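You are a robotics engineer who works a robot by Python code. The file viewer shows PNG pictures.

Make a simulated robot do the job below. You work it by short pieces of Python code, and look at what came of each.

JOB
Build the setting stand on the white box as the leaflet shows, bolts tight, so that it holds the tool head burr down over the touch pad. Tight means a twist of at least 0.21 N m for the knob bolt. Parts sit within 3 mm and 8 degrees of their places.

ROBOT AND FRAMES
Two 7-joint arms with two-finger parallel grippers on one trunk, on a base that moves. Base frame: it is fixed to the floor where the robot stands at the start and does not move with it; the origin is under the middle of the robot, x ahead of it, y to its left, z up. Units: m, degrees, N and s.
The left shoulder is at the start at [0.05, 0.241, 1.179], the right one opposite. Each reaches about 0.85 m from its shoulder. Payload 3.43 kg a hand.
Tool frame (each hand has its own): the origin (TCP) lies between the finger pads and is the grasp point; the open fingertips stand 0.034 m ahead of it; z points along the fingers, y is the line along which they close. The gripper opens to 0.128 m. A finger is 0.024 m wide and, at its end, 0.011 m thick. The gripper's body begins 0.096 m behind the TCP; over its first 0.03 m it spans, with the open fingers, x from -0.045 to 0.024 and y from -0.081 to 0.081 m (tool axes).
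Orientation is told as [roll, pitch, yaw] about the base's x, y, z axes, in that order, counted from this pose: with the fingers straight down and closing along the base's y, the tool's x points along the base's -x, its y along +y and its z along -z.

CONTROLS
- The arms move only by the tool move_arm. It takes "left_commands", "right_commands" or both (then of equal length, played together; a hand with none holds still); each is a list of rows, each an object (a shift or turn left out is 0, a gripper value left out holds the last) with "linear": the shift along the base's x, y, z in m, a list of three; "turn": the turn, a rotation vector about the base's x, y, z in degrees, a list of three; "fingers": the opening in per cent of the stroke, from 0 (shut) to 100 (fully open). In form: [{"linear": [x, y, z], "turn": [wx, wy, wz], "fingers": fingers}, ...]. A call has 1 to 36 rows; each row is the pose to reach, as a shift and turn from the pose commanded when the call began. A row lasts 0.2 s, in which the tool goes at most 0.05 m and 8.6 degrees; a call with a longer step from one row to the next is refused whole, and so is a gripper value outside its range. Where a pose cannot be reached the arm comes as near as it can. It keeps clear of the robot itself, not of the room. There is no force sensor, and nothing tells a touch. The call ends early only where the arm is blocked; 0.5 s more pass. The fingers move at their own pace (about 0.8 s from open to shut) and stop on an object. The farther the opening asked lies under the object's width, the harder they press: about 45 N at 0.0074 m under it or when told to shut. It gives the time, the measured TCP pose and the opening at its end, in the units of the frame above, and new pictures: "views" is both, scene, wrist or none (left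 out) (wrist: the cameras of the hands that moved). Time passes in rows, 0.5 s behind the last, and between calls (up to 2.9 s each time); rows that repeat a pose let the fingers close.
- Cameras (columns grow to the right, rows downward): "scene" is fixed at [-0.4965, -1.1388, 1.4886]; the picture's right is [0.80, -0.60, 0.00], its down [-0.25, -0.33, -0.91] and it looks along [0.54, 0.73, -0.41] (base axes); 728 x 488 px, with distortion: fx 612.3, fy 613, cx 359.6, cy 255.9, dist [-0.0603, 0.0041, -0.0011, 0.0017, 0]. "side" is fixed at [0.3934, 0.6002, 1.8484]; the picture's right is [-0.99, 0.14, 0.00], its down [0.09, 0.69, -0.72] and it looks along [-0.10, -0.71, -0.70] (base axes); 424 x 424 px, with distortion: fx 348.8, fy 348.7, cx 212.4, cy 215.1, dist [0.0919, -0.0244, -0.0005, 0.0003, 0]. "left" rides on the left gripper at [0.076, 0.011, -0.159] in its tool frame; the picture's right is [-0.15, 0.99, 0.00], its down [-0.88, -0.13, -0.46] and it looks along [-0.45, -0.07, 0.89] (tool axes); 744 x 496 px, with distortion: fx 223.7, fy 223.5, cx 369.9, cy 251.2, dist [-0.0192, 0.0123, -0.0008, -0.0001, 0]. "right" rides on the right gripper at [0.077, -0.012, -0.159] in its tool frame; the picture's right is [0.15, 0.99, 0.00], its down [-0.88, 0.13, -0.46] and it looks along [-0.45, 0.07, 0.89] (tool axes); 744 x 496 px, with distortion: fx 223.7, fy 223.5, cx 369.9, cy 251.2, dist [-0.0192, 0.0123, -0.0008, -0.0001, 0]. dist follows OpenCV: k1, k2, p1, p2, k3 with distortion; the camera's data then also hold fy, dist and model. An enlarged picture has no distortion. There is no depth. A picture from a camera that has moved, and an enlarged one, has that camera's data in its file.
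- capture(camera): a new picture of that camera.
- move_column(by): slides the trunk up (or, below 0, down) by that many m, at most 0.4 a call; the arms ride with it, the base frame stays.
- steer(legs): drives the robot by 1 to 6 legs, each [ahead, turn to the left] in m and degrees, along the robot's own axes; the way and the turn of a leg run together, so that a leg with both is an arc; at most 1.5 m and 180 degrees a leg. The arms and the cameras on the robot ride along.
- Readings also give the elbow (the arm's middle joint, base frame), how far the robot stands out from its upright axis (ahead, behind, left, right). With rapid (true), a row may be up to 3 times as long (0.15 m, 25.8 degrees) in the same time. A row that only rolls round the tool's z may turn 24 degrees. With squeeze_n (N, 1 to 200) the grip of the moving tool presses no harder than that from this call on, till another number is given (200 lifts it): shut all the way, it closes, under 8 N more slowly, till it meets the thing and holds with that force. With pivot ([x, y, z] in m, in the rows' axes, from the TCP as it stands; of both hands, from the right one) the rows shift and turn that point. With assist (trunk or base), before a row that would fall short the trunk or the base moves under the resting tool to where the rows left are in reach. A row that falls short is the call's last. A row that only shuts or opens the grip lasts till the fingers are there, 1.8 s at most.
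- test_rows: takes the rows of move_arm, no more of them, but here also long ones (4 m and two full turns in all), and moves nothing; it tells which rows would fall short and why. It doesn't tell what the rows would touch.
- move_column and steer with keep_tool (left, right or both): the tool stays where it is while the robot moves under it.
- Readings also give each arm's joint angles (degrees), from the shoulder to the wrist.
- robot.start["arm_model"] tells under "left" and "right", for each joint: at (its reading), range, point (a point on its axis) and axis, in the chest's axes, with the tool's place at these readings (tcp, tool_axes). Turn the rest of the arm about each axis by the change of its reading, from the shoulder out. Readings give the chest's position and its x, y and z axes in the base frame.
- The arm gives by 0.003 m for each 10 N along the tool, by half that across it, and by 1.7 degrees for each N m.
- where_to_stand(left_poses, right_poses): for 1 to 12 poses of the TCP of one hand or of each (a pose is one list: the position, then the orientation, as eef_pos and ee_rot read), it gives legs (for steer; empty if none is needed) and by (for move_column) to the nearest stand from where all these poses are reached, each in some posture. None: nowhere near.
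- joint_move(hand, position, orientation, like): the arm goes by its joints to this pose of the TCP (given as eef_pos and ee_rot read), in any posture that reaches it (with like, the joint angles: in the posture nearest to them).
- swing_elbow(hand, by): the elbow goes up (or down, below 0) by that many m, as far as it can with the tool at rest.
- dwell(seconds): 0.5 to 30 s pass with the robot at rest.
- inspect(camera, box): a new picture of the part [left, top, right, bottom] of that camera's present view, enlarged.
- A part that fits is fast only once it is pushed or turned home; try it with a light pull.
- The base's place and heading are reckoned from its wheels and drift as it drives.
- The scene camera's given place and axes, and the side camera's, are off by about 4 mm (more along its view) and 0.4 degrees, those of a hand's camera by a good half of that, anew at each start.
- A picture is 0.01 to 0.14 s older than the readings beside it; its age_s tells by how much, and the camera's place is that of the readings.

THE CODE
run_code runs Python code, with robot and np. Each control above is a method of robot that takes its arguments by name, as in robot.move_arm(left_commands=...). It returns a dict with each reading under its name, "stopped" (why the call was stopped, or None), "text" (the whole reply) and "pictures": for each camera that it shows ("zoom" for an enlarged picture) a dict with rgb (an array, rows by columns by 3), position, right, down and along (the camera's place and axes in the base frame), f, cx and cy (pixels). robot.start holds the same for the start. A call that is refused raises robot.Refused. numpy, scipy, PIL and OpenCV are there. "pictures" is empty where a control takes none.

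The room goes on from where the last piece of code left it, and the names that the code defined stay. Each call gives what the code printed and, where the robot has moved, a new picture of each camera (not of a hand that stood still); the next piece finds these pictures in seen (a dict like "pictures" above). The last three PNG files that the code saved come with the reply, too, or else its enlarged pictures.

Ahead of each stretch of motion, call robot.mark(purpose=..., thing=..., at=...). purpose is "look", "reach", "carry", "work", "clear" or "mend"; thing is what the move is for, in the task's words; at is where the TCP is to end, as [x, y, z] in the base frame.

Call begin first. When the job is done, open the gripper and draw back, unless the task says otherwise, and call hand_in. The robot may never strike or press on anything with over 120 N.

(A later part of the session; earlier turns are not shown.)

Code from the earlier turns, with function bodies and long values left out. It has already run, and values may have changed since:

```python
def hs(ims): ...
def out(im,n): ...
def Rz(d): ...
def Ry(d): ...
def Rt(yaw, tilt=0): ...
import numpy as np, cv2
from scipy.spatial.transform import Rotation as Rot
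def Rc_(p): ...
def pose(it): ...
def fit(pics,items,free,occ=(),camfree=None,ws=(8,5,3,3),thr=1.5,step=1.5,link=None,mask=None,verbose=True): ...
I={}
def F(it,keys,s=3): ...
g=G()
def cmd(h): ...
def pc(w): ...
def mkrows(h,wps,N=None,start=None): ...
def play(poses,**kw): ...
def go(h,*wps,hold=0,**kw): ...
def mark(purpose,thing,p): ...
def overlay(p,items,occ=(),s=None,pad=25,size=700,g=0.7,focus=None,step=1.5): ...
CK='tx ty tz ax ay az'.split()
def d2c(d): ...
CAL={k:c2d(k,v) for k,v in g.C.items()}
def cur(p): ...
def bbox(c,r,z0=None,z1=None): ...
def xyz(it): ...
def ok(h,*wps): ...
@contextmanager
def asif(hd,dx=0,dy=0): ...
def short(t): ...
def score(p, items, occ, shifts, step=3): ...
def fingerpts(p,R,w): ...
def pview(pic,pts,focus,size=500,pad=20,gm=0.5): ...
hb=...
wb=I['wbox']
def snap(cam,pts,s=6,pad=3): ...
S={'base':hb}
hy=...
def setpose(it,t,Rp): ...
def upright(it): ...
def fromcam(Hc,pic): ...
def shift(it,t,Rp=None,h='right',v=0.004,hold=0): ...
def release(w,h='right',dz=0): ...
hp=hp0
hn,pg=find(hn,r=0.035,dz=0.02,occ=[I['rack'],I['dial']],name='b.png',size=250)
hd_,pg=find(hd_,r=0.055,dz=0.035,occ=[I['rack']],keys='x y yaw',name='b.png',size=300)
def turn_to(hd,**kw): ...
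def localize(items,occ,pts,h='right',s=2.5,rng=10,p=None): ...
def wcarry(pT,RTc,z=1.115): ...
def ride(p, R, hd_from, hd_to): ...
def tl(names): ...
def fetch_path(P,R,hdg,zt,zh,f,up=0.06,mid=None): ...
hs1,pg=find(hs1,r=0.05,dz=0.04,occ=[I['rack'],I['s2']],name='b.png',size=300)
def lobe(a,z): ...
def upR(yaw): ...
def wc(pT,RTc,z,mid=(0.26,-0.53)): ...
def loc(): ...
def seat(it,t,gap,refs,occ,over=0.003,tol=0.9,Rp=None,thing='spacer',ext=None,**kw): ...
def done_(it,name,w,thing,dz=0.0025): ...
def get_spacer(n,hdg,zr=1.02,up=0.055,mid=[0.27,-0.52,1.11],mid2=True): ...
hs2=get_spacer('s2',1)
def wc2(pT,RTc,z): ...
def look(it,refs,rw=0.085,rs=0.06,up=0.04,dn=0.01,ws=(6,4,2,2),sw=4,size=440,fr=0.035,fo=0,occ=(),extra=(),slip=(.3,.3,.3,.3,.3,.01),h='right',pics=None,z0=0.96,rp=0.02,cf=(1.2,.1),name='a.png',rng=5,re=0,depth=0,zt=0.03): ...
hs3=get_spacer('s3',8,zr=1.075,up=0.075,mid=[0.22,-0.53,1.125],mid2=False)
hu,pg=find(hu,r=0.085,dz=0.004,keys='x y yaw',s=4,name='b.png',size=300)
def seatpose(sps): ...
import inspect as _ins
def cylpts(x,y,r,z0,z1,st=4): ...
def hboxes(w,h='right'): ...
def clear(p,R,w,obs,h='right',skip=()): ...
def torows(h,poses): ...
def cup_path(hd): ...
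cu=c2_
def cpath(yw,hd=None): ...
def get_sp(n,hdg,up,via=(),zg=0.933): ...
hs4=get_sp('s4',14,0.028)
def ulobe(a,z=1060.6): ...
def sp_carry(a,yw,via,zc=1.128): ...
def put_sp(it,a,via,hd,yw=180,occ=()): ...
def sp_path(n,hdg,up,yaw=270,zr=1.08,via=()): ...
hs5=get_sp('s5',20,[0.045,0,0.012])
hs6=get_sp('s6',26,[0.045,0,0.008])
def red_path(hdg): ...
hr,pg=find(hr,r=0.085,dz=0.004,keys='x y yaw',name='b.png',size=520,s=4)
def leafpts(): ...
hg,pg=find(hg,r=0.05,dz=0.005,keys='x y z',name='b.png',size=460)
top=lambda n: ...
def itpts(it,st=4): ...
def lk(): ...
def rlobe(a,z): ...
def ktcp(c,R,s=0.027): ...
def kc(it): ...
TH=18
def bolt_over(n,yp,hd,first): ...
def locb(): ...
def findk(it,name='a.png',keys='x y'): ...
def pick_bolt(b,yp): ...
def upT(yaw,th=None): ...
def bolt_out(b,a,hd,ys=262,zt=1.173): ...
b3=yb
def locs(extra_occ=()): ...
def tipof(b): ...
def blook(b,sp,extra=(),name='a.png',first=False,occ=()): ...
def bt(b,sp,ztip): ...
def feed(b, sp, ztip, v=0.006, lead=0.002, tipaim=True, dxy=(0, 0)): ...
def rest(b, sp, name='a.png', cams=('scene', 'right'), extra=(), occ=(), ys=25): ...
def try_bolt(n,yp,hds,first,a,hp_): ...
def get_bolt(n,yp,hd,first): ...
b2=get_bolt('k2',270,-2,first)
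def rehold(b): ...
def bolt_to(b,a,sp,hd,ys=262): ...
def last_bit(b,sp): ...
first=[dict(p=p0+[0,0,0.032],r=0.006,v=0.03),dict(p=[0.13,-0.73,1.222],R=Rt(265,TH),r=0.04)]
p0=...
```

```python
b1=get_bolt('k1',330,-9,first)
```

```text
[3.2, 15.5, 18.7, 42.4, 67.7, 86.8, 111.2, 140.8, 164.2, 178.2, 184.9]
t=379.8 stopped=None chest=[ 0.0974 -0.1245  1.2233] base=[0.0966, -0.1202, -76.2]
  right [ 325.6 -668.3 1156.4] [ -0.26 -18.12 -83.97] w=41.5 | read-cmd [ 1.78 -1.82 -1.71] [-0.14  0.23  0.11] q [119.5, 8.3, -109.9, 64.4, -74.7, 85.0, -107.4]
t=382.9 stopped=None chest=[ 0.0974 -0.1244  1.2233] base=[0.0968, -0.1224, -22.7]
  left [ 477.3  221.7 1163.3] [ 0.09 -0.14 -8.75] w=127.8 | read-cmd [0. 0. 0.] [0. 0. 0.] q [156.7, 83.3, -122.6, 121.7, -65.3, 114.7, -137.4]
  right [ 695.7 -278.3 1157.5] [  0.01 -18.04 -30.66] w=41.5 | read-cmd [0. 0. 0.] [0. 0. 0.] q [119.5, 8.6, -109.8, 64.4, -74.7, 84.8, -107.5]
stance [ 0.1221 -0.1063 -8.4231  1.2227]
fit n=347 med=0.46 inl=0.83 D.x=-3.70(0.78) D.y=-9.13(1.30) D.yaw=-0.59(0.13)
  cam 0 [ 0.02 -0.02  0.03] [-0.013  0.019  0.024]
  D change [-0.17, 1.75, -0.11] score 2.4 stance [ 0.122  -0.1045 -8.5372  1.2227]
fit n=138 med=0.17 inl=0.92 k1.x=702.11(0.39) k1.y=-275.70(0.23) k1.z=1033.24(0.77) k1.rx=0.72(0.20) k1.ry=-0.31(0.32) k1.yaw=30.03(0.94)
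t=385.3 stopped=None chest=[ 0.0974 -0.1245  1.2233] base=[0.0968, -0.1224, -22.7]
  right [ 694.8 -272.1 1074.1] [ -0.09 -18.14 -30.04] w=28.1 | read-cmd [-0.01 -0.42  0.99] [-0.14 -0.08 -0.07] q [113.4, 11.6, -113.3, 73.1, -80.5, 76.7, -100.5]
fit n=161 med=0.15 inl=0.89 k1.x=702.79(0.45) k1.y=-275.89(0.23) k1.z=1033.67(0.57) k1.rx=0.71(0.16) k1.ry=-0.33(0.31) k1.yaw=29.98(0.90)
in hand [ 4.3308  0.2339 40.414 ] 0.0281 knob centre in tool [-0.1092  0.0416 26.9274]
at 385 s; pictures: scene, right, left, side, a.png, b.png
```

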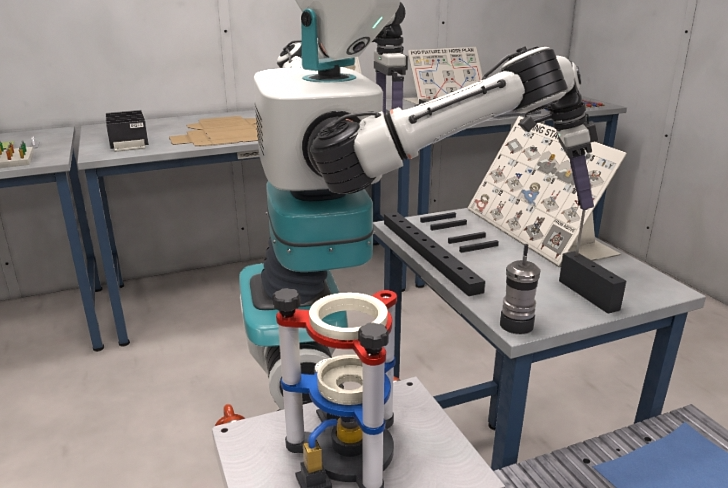

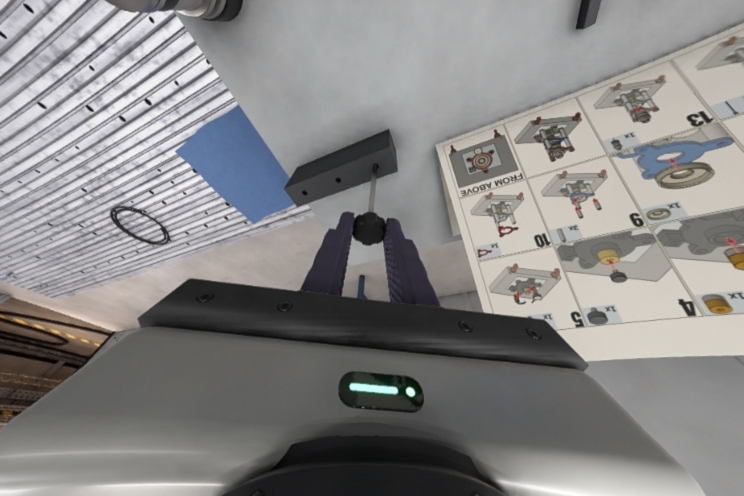

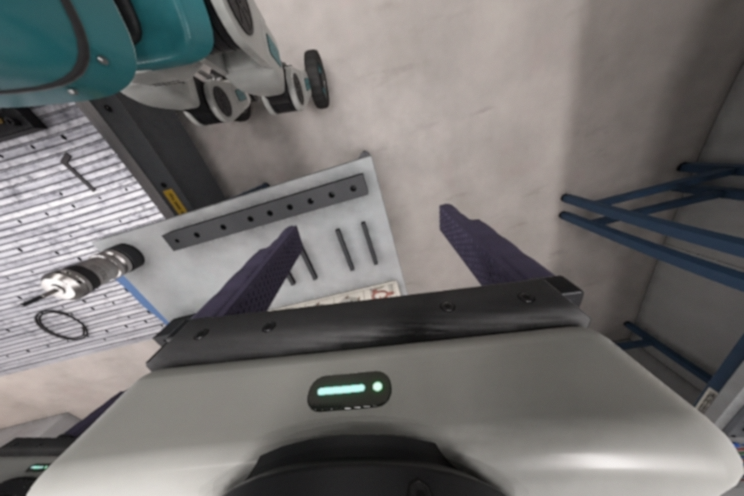

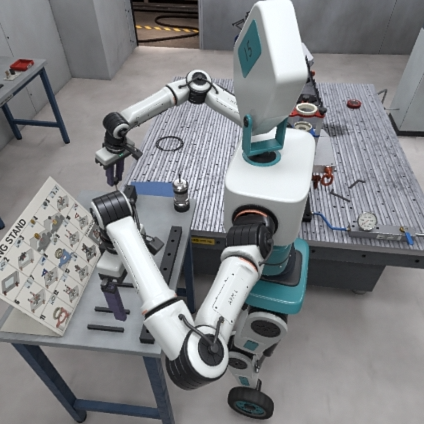

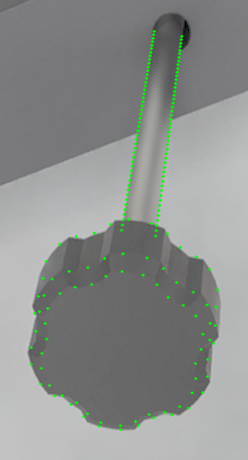

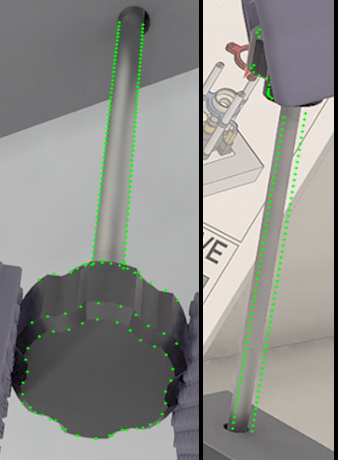

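```python
def bolt_to(b,a,sp,hd,ys=262):
    b['l']=183; bolt_out(b,a,hd,ys); rehold(b); turn_to(hd); locs(g.inb)
    for k in range(2): blook(b,sp,extra=F(hr,'x y',.4)+F(hr,'yaw',.2)+F(hg,'x y',.5)+F(sp,'x y',.2),occ=g.inb)
    assert np.linalg.norm((tipof(b)-xyz(sp))[:2])<0.016
    t=bt(b,sp,1148.5); 
    if np.linalg.norm((tipof(b)-xyz(sp))[:2])>0.008: t[2]+=0.002
    shift(b,t,upright(b),v=0.008)
    blook(b,sp,name='b.png',occ=g.inb)
bolt_to(b1,120,hs6,-69)
```

```text
t=388.3 stopped=None chest=[ 0.0973 -0.1245  1.2234] base=[0.0968, -0.1224, -22.7]
  right [ 570.  -420.2 1395.2] [ -0.78 -18.24 -37.14] w=28.1 | read-cmd [-0.49 -0.65 -0.59] [ 0.01 -0.03  0.15] q [146.1, 24.6, -109.9, 60.3, -65.9, 111.9, -121.1]
fit n=241 med=0.17 inl=0.91 k1.x=575.83(0.22) k1.y=-426.50(0.16) k1.z=1354.86(0.31) k1.rx=-0.01(0.06) k1.ry=0.18(0.08) k1.yaw=22.65(0.92)
t=391.7 stopped=None chest=[ 0.0972 -0.1247  1.2234] base=[0.0976, -0.1236, -81.8]
  left [ 588.  -231.9 1163.4] [  0.13  -0.13 -66.74] w=127.8 | read-cmd [0. 0. 0.] [0. 0. 0.] q [156.6, 83.4, -122.5, 121.8, -65.3, 114.6, -137.3]
  right [  79.9 -651.2 1393.2] [ -0.96 -18.21 -96.55] w=28.1 | read-cmd [0. 0. 0.] [0. 0. 0.] q [146.1, 24.7, -109.8, 60.5, -66.0, 111.9, -120.9]
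stance [  0.122   -0.1048 -68.9965   1.2228]
fit n=850 med=0.25 inl=0.95 D.x=-6.50(0.82) D.y=-10.11(0.56) D.yaw=-1.76(0.07)
  cam 0 [ 0.03 -0.66  0.66] [-0.028 -0.026 -0.03 ]
  D change [-2.8, -0.98, 0.19] score 2.09 stance [  0.1191  -0.1058 -68.8114   1.2228]
fit n=4768 med=0.43 inl=0.84 cam.tx=0.02(0.15) cam.ty=-0.99(0.20) cam.tz=0.56(0.17) cam.ax=-0.06(0.02) cam.ay=-0.04(0.02) cam.az=-0.05(0.02) slip.x=0.01(0.07) slip.y=0.24(0.13) slip.z=0.25(0.13) slip.rx=0.00(0.06) slip.ry=0.02(0.03) slip.yaw=0.02(0.45) red.x=8.67(0.04) red.y=-692.57(0.06) red.yaw=-89.95(0.04) ring.x=8.16(0.04) ring.y=-692.21(0.05) s6.x=67.67(0.06) s6.y=-658.40(0.11)
  part [  65.44 -657.2  1352.93] rx ry yaw [  0.09   0.13 -37.74] inhand [ 4.5  0.2 40. ]
  tip [  65.02 -656.93 1169.93] tip-bore [-2.65  1.48] axis at 1143 - bore [-2.71  1.52] collar above red 206.33
fit n=4772 med=0.42 inl=0.84 cam.tx=0.09(0.15) cam.ty=-1.00(0.19) cam.tz=0.70(0.17) cam.ax=-0.05(0.02) cam.ay=-0.05(0.02) cam.az=-0.05(0.02) slip.x=0.02(0.07) slip.y=0.17(0.13) slip.z=0.15(0.13) slip.rx=-0.04(0.06) slip.ry=0.01(0.03) slip.yaw=0.01(0.44) red.x=8.67(0.04) red.y=-692.57(0.06) red.yaw=-89.95(0.04) ring.x=8.17(0.04) ring.y=-692.20(0.05) s6.x=67.67(0.06) s6.y=-658.38(0.11)
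  part [  65.49 -657.12 1352.96] rx ry yaw [  0.06   0.14 -37.74] inhand [ 4.6  0.2 39.8]
  tip [  65.03 -656.94 1169.96] tip-bore [-2.64  1.44] axis at 1143 - bore [-2.71  1.47] collar above red 206.36
t=392.6 stopped=None chest=[ 0.0974 -0.1247  1.2234] base=[0.0976, -0.1236, -81.8]
  right [  68.8 -652.2 1372.7] [ -0.86 -18.21 -97.73] w=28.1 | read-cmd [-0.45 -1.77  0.81] [0.06 0.15 0.  ] q [147.1, 26.3, -113.7, 66.1, -63.5, 107.6, -118.7]
fit n=4731 med=0.44 inl=0.83 cam.tx=1.11(0.15) cam.ty=-0.84(0.15) cam.tz=0.25(0.16) cam.ax=-0.03(0.02) cam.ay=-0.11(0.02) cam.az=-0.02(0.02) slip.x=-0.02(0.06) slip.y=0.07(0.12) slip.z=0.05(0.13) slip.rx=0.00(0.07) slip.ry=-0.00(0.03) slip.yaw=0.00(0.43)
  part [  68.08 -658.48 1331.32] rx ry yaw [  0.04   0.15 -37.75] inhand [ 4.6  0.2 39.8]
  tip [  67.61 -658.36 1148.32] tip-bore [-0.06  0.02] axis at 1143 - bore [-0.07  0.02] collar above red 184.72
at 393 s; pictures: scene, right, left, side, a.png, z.png, b.png
```

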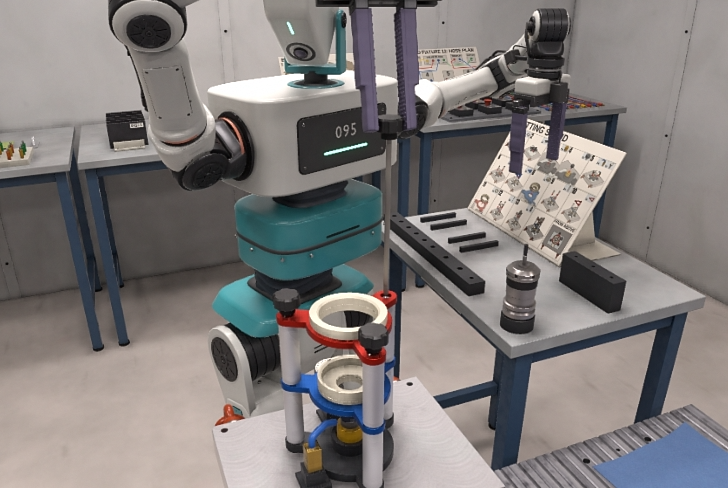

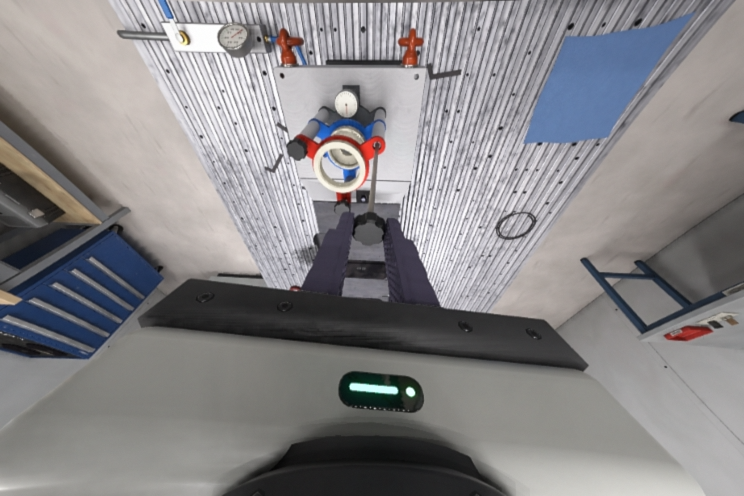

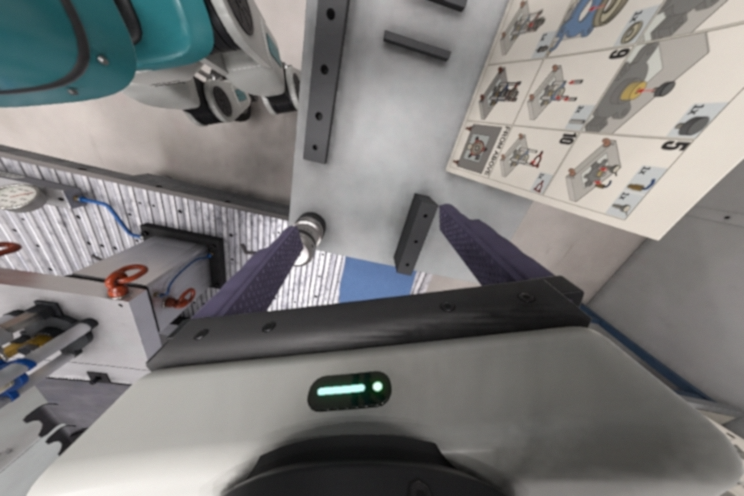

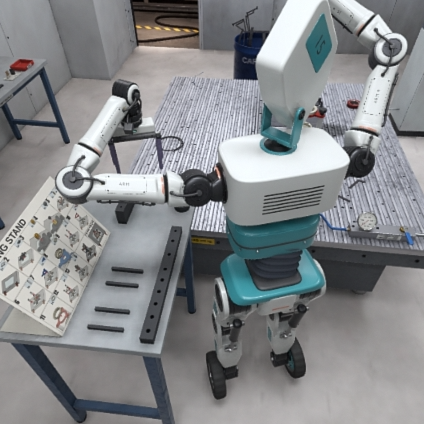

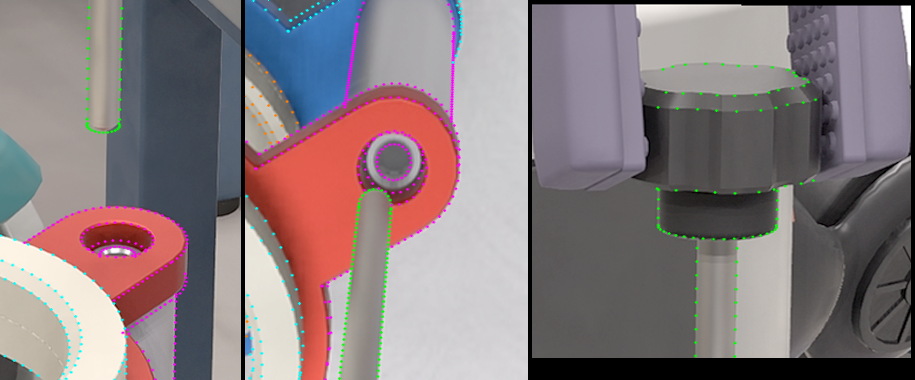

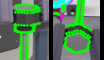

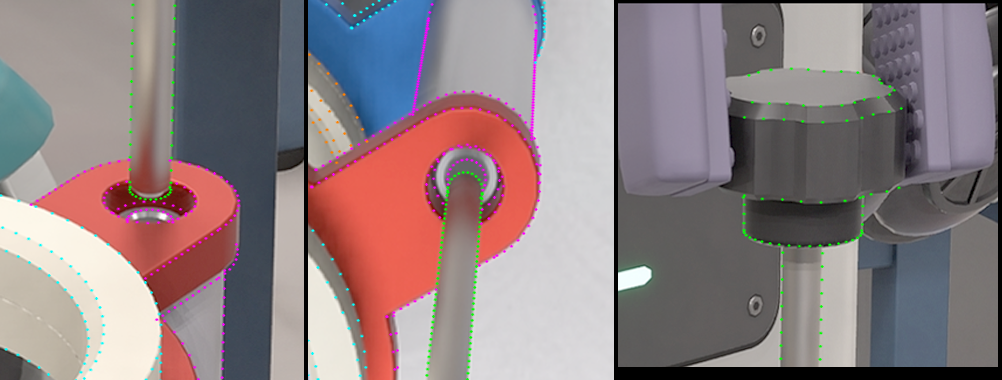

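```python
mark('work','knob bolt',cmd('right')[0]-[0,0,0.18])
p0,_=cmd('right'); t,R=pose(b1); go('right',dict(p=p0-[0,0,0.0125],v=0.004)); setpose(b1,t-[0,0,0.0125],R)
blook(b1,hs6,occ=g.inb); assert tipof(b1)[2]<1.1385
shift(b1,bt(b1,hs6,1049.5),upright(b1),v=0.012); blook(b1,hs6,extra=F(hr,'x y',.6)+F(hu,'x y',.4),name='b.png',occ=g.inb); assert tipof(b1)[2]<1.052
last_bit(b1,hs6)
```

```text
t=393.7 stopped=None chest=[ 0.0974 -0.1246  1.2234] base=[0.0976, -0.1236, -81.8]
  right [  68.9 -652.4 1360.6] [ -0.86 -18.21 -97.73] w=28.1 | read-cmd [-0.29 -1.94  1.21] [0.06 0.15 0.  ] q [146.6, 27.8, -113.7, 69.3, -63.8, 106.1, -117.0]
fit n=4672 med=0.42 inl=0.84 cam.tx=0.77(0.15) cam.ty=-0.99(0.14) cam.tz=0.13(0.15) cam.ax=-0.16(0.02) cam.ay=-0.06(0.02) cam.az=-0.07(0.02) slip.x=0.01(0.06) slip.y=0.08(0.12) slip.z=0.06(0.13) slip.rx=0.02(0.09) slip.ry=-0.00(0.04) slip.yaw=0.00(0.43)
  part [  68.13 -658.51 1318.75] rx ry yaw [  0.02   0.16 -37.76] inhand [ 4.7  0.2 39.7]
  tip [  67.62 -658.44 1135.75] tip-bore [-0.05 -0.05] axis at 1143 - bore [-0.03 -0.06] collar above red 172.15
t=395.7 stopped=None chest=[ 0.0974 -0.1247  1.2237] base=[0.0976, -0.1236, -81.8]
  right [  67.4 -651.9 1274. ] [ -0.56 -18.11 -97.82] w=28.1 | read-cmd [-1.31 -1.66  0.86] [ 0.14  0.01 -0.  ] q [143.3, 35.8, -115.8, 87.7, -67.0, 96.3, -107.7]
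fit n=4265 med=0.48 inl=0.81 cam.tx=1.03(0.14) cam.ty=-1.24(0.12) cam.tz=0.07(0.13) cam.ax=-0.13(0.02) cam.ay=-0.11(0.03) cam.az=-0.04(0.02) slip.x=0.04(0.07) slip.y=0.15(0.11) slip.z=0.15(0.11) slip.rx=0.04(0.15) slip.ry=0.02(0.07) slip.yaw=0.00(0.43) red.x=8.71(0.04) red.y=-692.61(0.06) blue.x=8.64(0.05) blue.y=-692.46(0.05)
  part [  66.63 -658.37 1232.54] rx ry yaw [  0.01  -0.09 -37.79] inhand [ 4.8  0.2 39.5]
  tip [  66.93 -658.34 1049.54] tip-bore [-0.74  0.04] axis at 1143 - bore [-0.89  0.03] collar above red 85.94
t=398.2 stopped=None chest=[ 0.0973 -0.1242  1.2239] base=[0.0976, -0.1236, -81.8]
  right [  67.1 -652.  1191.4] [ -0.56 -18.21 -97.93] w=28.1 | read-cmd [-2.58 -1.73 -0.  ] [ 0.04  0.03 -0.1 ] q [139.4, 39.3, -120.3, 99.1, -71.7, 86.7, -100.9]
fit n=3931 med=0.57 inl=0.76 cam.tx=1.31(0.13) cam.ty=-2.36(0.12) cam.tz=0.08(0.11) cam.ax=-0.03(0.02) cam.ay=-0.13(0.03) cam.az=0.01(0.02) slip.x=-0.00(0.08) slip.y=0.08(0.10) slip.z=0.08(0.10) slip.rx=-0.00(0.24) slip.ry=0.02(0.24) slip.yaw=-0.00(0.41) red.x=8.82(0.04) red.y=-692.47(0.06) blue.x=8.68(0.05) blue.y=-692.41(0.05) base.x=8.73(0.04) base.y=-692.63(0.06)
  part [  67.31 -658.22 1151.23] rx ry yaw [ -0.05  -0.07 -37.9 ] inhand [ 4.9  0.1 39.4]
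  tip [  67.54 -658.38  968.23] tip-bore [-0.13  0.01] axis at 1143 - bore [-0.35  0.16] collar above red 4.63
at 398 s; pictures: scene, right, side, b.png, z.png, a.png
```

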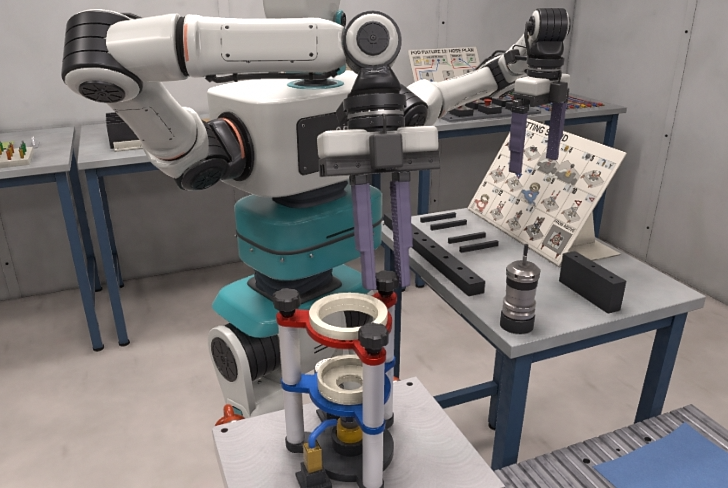

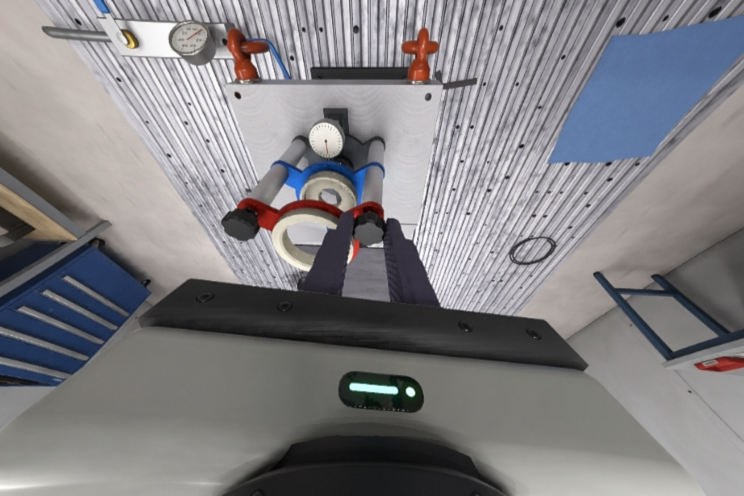

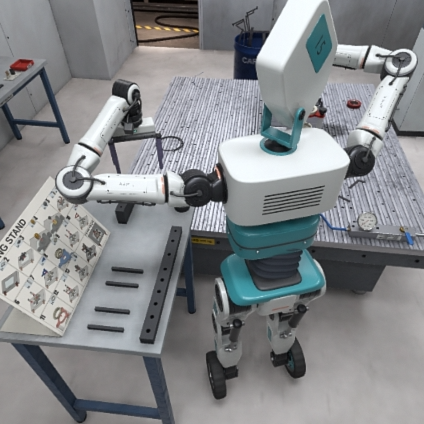

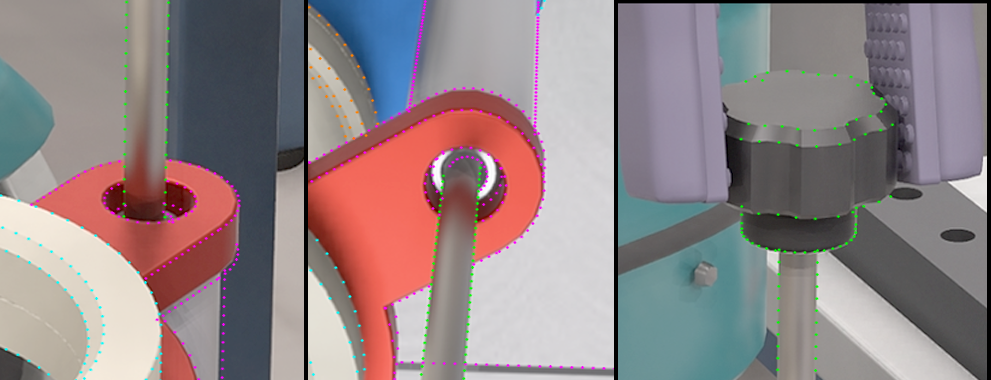

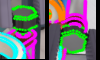

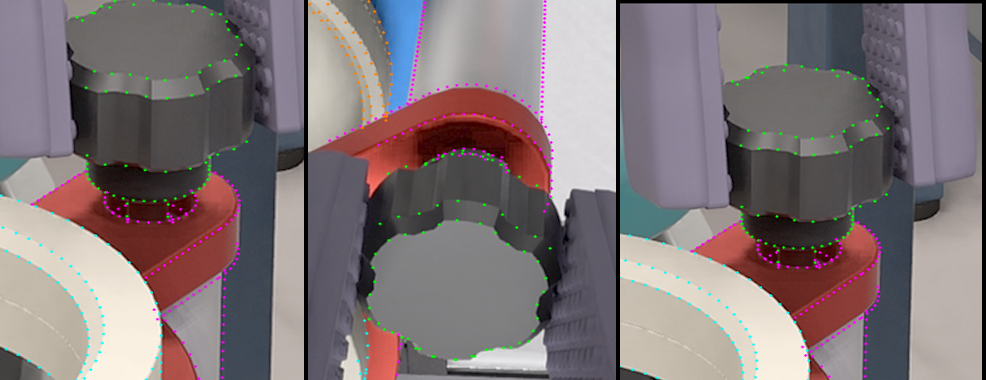

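```python
g.inb=[b3,b2,b1]; g.it=None
mark('clear','knob bolt',cmd('right')[0]+[0,0,0.01]); release(0.037)
print(CAL)
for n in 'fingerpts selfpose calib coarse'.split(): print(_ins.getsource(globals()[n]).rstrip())
u=np.array([np.cos(np.radians(30.15)),np.sin(np.radians(30.15)),0]); RL=Rt(210.15,60)
def ltarget(): 
    Pt=xyz(hb)*[1,1,0]+0.055*u+[0,0,0.9735]; return Pt-0.034*RL[:,2]
def Rroll(s,y0=293.3,y1=570.15,t1=60,ts=None): return Rz(210.15)@Ry(-t1*(s if ts is None else ts))@Rz(-210.15)@Rt(y0+(y1-y0)*s)
PL=ltarget(); PP=PL-0.045*RL[:,2]; pl0=cmd('left')[0]
wl=[dict(p=[0.49,-0.35,1.16],R=Rroll(0.3,ts=0.2),r=0.06,f=pc(0.042)),dict(p=[0.36,-0.47,1.14],R=Rroll(0.6,ts=0.5),r=0.06),dict(p=[0.22,-0.56,1.085],R=Rroll(0.88,ts=0.85),r=0.05),dict(p=PP,R=RL)]
o,t,n=ok('left',*wl,dict(p=PL)); print(o,n,t[:300],PL,PP)
ALL={k:itpts(v) for k,v in S.items()}; ALL.update({b['n']:itpts(b,3) for b in g.inb}); ALL['tool']=itpts(I['tool'])
ALL['box']=np.array([[x,y,0.9594] for x in np.arange(-0.142,0.152,0.004) for y in np.arange(-0.811,-0.583,0.004)]+[[x,y,0.962] for x in np.arange(0.07,0.14,0.005) for y in np.arange(-0.584,-0.515,0.005)])
def minclear(ps,w,obs,h): 
    return [min(((v[0],k,v[1]) for k,v in clear(p,R,w,obs,h).items())) for p,R,f in ps]
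print(minclear(mkrows('left',wl)[::2],0.042,ALL,'left')); print(sorted(clear(PL,RL,0.042,ALL,'left').items(),key=lambda x:x[1])[:6])
```

```text
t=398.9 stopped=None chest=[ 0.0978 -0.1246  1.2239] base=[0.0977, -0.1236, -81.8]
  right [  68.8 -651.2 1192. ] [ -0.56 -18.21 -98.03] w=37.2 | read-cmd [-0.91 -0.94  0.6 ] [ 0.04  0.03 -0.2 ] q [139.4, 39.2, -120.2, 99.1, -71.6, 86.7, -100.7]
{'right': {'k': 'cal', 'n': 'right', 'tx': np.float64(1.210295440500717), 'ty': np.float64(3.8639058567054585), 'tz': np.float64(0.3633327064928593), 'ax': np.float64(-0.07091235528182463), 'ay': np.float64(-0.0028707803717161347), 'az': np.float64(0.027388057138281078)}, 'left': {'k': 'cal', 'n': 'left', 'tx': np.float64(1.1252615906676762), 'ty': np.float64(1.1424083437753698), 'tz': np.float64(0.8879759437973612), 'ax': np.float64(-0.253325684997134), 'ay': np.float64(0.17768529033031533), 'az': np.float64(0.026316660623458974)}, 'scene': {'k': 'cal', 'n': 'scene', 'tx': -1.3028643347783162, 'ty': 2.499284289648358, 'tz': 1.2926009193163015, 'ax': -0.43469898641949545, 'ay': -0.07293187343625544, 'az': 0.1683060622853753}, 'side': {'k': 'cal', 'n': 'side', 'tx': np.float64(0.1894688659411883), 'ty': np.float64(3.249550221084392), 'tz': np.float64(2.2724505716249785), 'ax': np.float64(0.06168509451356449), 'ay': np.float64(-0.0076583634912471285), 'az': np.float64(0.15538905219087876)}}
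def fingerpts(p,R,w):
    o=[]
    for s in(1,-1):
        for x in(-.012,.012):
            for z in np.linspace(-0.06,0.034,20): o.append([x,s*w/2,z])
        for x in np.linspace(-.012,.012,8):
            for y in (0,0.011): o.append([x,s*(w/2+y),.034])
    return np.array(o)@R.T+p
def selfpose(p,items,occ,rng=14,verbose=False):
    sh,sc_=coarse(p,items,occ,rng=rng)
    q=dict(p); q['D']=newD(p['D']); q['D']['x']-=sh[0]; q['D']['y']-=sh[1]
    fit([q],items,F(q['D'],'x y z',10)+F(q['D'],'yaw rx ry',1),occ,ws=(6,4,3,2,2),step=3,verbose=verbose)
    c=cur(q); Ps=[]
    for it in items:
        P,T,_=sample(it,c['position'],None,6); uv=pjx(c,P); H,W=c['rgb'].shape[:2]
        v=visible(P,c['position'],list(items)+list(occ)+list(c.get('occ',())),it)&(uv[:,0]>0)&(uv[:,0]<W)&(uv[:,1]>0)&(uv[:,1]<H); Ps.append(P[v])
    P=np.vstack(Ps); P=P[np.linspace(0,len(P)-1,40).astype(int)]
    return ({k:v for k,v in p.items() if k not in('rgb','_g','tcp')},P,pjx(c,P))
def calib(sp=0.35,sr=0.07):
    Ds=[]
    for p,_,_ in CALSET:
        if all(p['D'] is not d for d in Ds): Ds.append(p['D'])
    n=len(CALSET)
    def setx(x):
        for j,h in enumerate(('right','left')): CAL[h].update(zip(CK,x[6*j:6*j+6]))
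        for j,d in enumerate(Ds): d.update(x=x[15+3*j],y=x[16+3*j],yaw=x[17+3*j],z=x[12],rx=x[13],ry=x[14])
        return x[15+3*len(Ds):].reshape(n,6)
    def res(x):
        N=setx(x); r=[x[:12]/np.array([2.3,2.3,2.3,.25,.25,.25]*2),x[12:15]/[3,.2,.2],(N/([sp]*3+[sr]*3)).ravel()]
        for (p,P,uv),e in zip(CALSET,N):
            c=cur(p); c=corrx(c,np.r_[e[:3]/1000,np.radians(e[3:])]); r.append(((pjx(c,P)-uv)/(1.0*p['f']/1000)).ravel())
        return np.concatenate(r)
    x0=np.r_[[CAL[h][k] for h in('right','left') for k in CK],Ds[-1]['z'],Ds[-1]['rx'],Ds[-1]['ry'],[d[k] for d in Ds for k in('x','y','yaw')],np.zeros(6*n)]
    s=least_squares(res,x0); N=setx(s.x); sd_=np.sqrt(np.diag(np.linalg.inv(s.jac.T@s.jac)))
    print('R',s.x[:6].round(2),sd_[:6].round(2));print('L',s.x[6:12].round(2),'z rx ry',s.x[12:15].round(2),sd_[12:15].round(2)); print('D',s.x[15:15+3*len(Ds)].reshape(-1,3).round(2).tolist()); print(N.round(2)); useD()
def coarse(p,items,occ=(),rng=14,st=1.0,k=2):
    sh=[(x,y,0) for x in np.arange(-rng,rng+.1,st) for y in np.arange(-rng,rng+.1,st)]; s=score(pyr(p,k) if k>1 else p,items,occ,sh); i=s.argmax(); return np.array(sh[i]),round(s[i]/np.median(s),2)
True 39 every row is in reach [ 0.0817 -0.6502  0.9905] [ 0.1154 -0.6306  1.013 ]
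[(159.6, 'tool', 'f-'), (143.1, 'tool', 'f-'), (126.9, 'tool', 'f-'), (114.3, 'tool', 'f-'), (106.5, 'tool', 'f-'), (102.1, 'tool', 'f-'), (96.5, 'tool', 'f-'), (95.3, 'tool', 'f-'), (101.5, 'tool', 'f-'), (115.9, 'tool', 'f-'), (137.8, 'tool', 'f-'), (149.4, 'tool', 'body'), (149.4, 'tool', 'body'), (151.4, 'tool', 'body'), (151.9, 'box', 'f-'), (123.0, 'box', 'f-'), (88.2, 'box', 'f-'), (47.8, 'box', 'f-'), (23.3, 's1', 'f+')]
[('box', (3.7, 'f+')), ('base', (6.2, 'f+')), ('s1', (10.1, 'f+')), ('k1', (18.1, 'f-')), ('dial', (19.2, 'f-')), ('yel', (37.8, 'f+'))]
at 399 s; pictures: scene, right, side
```

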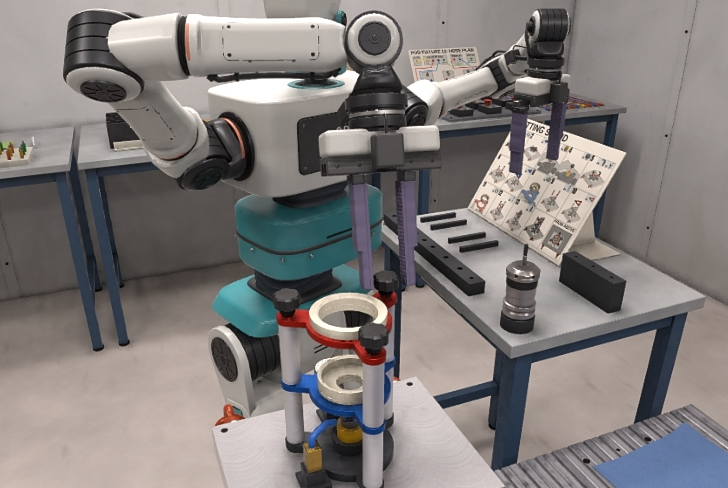

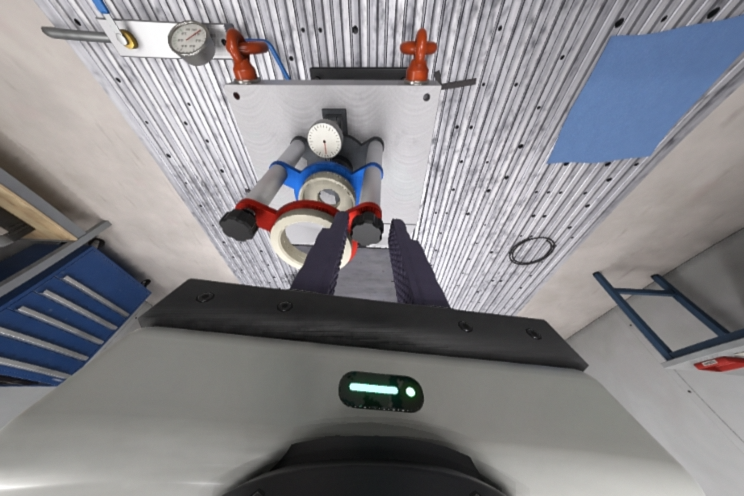

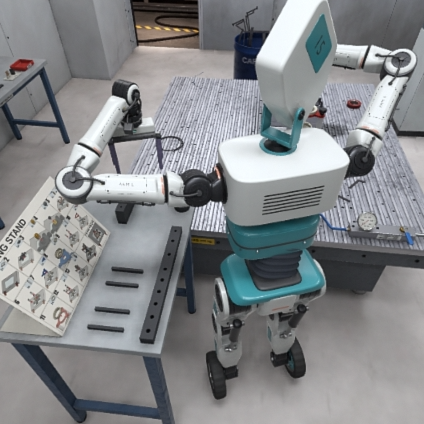

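```python
for w_ in wl: w_['v']=0.0495
psl=mkrows('left',wl); print(len(psl))
kb=xyz(b1); kb[:2]=xyz(hs6)[:2]
wr=[dict(p=[kb[0],kb[1]+0.003,1.2005],R=Rt(280,9),r=0.005),dict(p=[kb[0],kb[1],1.1985],R=Rt(322))]
o,t,n=ok('right',*wr,dict(R=Rt(322-150),r=.001),dict(R=Rt(322-300))); print(o,t[:400])
RO={k:ALL[k] for k in('ring','red','k1','k2','k3')}
print(minclear(mkrows('right',wr),0.038,RO,'right'))
for y_ in(310,322,330,340): print(y_,ok('right',wr[0],dict(p=wr[1]['p'],R=Rt(y_)))[0])
for y_ in(20,0,-10,-20,-30): print(y_,ok('right',*wr,dict(R=Rt(160),r=.001),dict(R=Rt(y_)))[0])
```

```text
36
True every row is in reach
[(2.8, 'k1', 'f-'), (2.8, 'k1', 'f-'), (2.9, 'k1', 'f-'), (3.2, 'k1', 'f-'), (3.2, 'k1', 'f-'), (3.3, 'k1', 'f-'), (3.5, 'k1', 'f-'), (3.6, 'k1', 'f-'), (3.8, 'k1', 'f-'), (3.9, 'k1', 'f-'), (3.9, 'k1', 'f-')]
310 True
322 True
330 True
340 False
20 True
0 True
-10 True
-20 True
-30 True
at 399 s; pictures: scene, side
```

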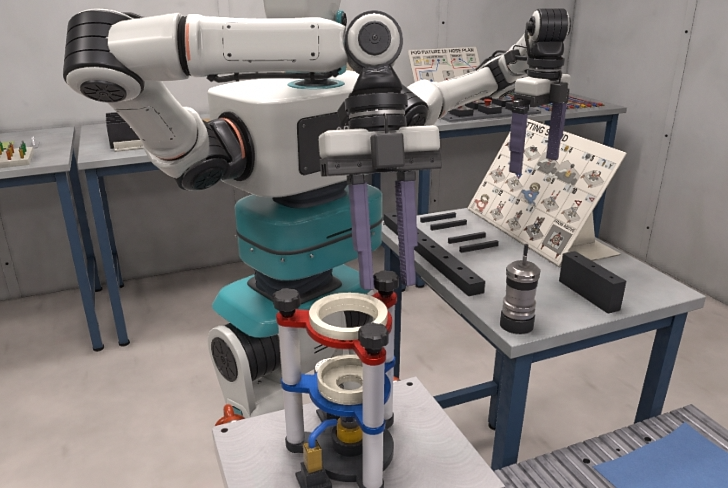

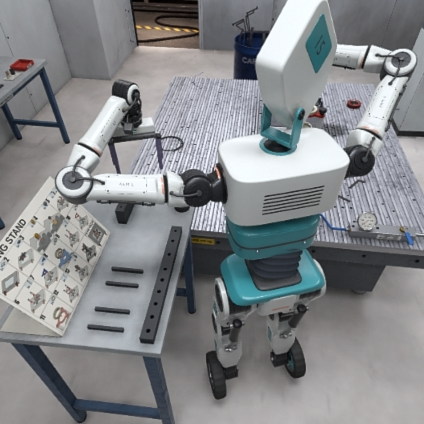

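```python
off=cmd('right')[0]-g.true[0]; off[2]=0; print(off)
wr=[dict(p=np.array([kb[0],kb[1]+0.003,1.2015])+off*0.7,R=Rt(280,9),r=0.005,f=pc(0.044),v=0.03),dict(p=np.array([kb[0],kb[1],1.1985])+off*0.7,R=Rt(322),v=0.03)]
psr=mkrows('right',wr); psr=psr+[psr[-1]]*(len(psl)-len(psr))
mark('reach','base plate (to steady the stand)',PL)
play({'left':psl,'right':psr})
def campose(h,refs,occ,pts,s=4,rng=10,sg=(3,.4)):
    # true pose of a hand from its camera's view of known things
    p=snap(h,pts,s); T0=p['tcp'][0]; c0=cur(p); h0=c0['occ'][0]; hrel=(Rc_(c0).T@(xyz(h0)-c0['position']),Rc_(c0).T@h0['R0'])
    q=dict(p); q.pop('tcp'); hi=dict(h0); q['occ']=[hi]; A=dict(k='cal',n='cam',**{k:0 for k in CK})
    def link():
        q['adj']=d2c(A); t,Rp=fromcam(hrel,q); hi.update(x=t[0]*1000,y=t[1]*1000,z=t[2]*1000,R0=Rp)
    link(); c=cur(q); sh=[Rc_(c)@[a,b,0] for a in np.arange(-rng,rng+.1,rng/10) for b in np.arange(-rng,rng+.1,rng/10)]; s_=score(q,refs,occ,sh,3); A.update(zip(CK[:3],Rc_(c).T@(-sh[int(s_.argmax())]))); link()
    fit([q],refs,F(A,'tx ty tz',sg[0])+F(A,'ax ay az',sg[1]),occ=occ,link=link,ws=(9,6,4,2,2),step=2.5)
    pt,Rt_=xyz(hi),hi['R0']; pc_,Rc=cmd(h); print('  true',(pt*1000).round(2),'true-cmd',((pt-pc_)*1000).round(2),Rot.from_matrix(Rt_@Rc.T).as_rotvec(degrees=True).round(2))
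    return pt,Rt_,q
LREF=[hb,hs1,hs2,hs3,hu,hy,wb,hd_]
pl,Rl,ql=campose('left',LREF,[hp,hn,cu,hs4,hs5,hs6],np.vstack([bbox(xyz(hb),0.12,0.96,1.07),bbox(PP,0.04)]))
fp=fingerpts(pl,Rl,g.last['left_width'])
out(hs([overlay(ql,LREF,occ=[hp,hn,cu],size=520,g=0.55),np.asarray(pview(ql,fp,bbox(pl+Rl[:,2]*0.02,0.035),size=520))]),'a.png')
```

```text
[0.001  0.0002 0.    ]
t=406.5 stopped=None chest=[ 0.0976 -0.1246  1.2238] base=[0.0976, -0.1236, -81.8]
  left [ 114.5 -630.5 1012.9] [  -0.24  -59.87 -149.57] w=42.5 | read-cmd [-0.94  0.14 -0.11] [ 0.17 -0.05  0.08] q [100.8, 5.7, -121.4, 84.9, 1.3, 7.7, 99.8]
  right [  65.9 -658.8 1199.3] [ -0.09   0.06 -37.81] w=43.7 | read-cmd [-2.48 -0.54  0.76] [-0.03  0.1   0.19] q [127.6, 38.1, -109.6, 79.1, -62.5, 100.3, -172.6]
fit n=681 med=0.51 inl=0.82 cam.tx=-2.38(0.24) cam.ty=1.36(0.29) cam.tz=-0.09(0.18) cam.ax=0.17(0.06) cam.ay=0.03(0.05) cam.az=0.05(0.04)
  true [ 115.18 -629.61 1014.13] true-cmd [-0.27  1.03  1.13] [ 0.07 -0.25  0.23]
at 407 s; pictures: scene, right, left, side, z.png, a.png
```

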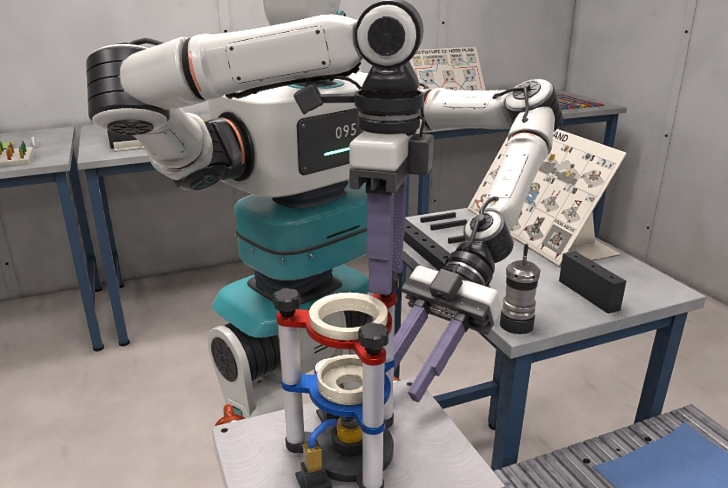

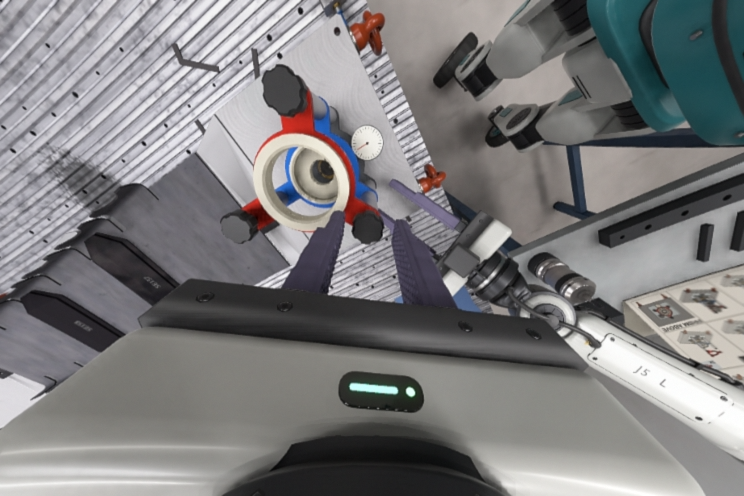

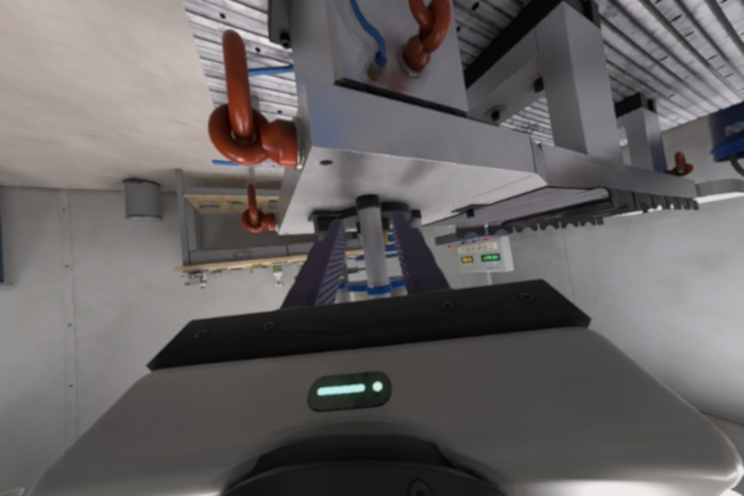

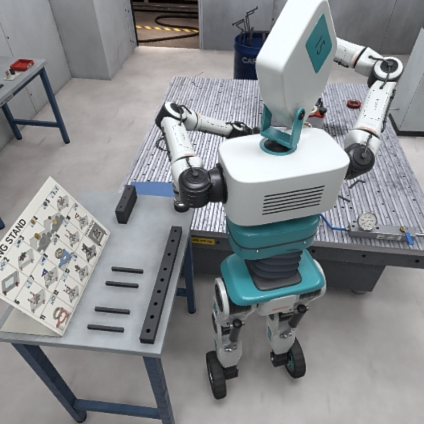

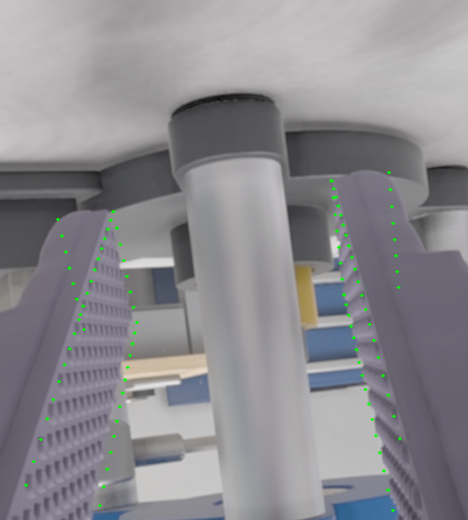

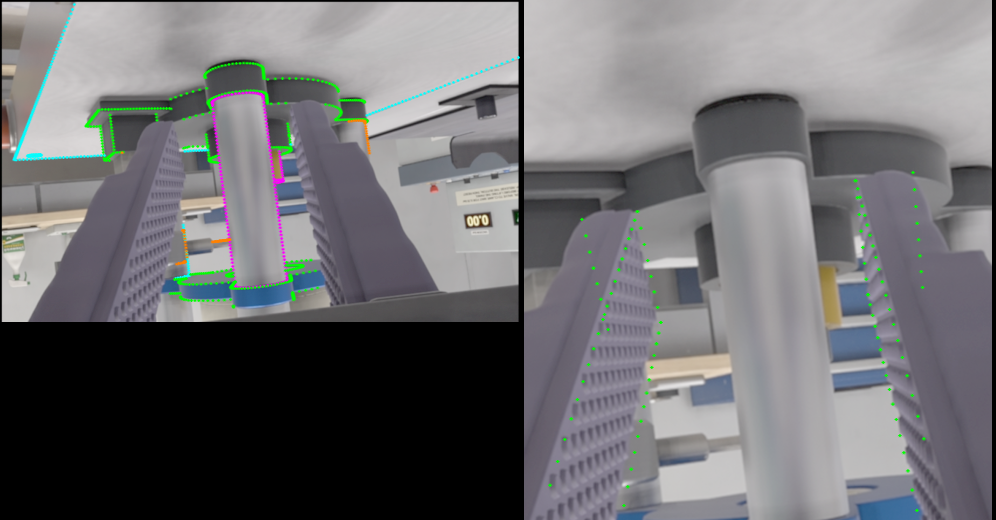

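```python
offL=pl-cmd('left')[0]; PL=ltarget()
w=[dict(p=PL-offL-0.02*RL[:,2],R=RL,v=0.015,r=0.003),dict(p=PL-offL,v=0.008)]; o,t,n=ok('left',*w); assert o,t
go('left',*w)
pl,Rl,ql=campose('left',LREF,[hp,hn,cu,hs4,hs5,hs6],np.vstack([bbox(xyz(hb),0.12,0.96,1.07),bbox(PL,0.04)]),rng=5)
nL=np.array([-u[1],u[0],0]); e=pl+0.028*Rl[:,2]-(PL+0.028*RL[:,2]); print('err along, lateral, z',e@u*1000,e@nL*1000,e[2]*1000,'yaw',np.degrees(np.arcsin(Rl[:,1]@u)))
sc=snap('scene',np.vstack([bbox(xyz(hb),0.1,0.955,1.0),bbox(PL,0.04)]),6); fp=fingerpts(pl,Rl,g.last['left_width'])
out(hs([overlay(ql,LREF,occ=[hp,hn,cu],size=480,g=0.55,focus=bbox(pl+Rl[:,2]*0.03,0.035)),np.asarray(pview(sc,fp,bbox(pl+Rl[:,2]*0.02,0.04),size=480))]),'a.png')
```

```text
t=408.0 stopped=None chest=[ 0.0977 -0.1246  1.2238] base=[0.0976, -0.1236, -81.8]
  left [  80.3 -649.7  989.6] [   0.06  -59.87 -149.87] w=42.5 | read-cmd [-1.76  1.55  0.2 ] [ 0.04 -0.13  0.04] q [96.3, -1.7, -121.4, 75.3, 1.6, 8.6, 99.4]
fit n=455 med=0.48 inl=0.78 cam.tx=-1.53(0.16) cam.ty=2.00(0.20) cam.tz=-0.38(0.19) cam.ax=0.06(0.05) cam.ay=-0.07(0.04) cam.az=0.06(0.04)
  true [  81.03 -649.71  990.38] true-cmd [-0.98  1.54  1.01] [-0.05 -0.24  0.06]
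err along, lateral, z -0.320275929368606 0.7290816979241223 -0.19699004844886403 yaw 0.060740399519574544
at 408 s; pictures: scene, left, side, z.png, a.png
```

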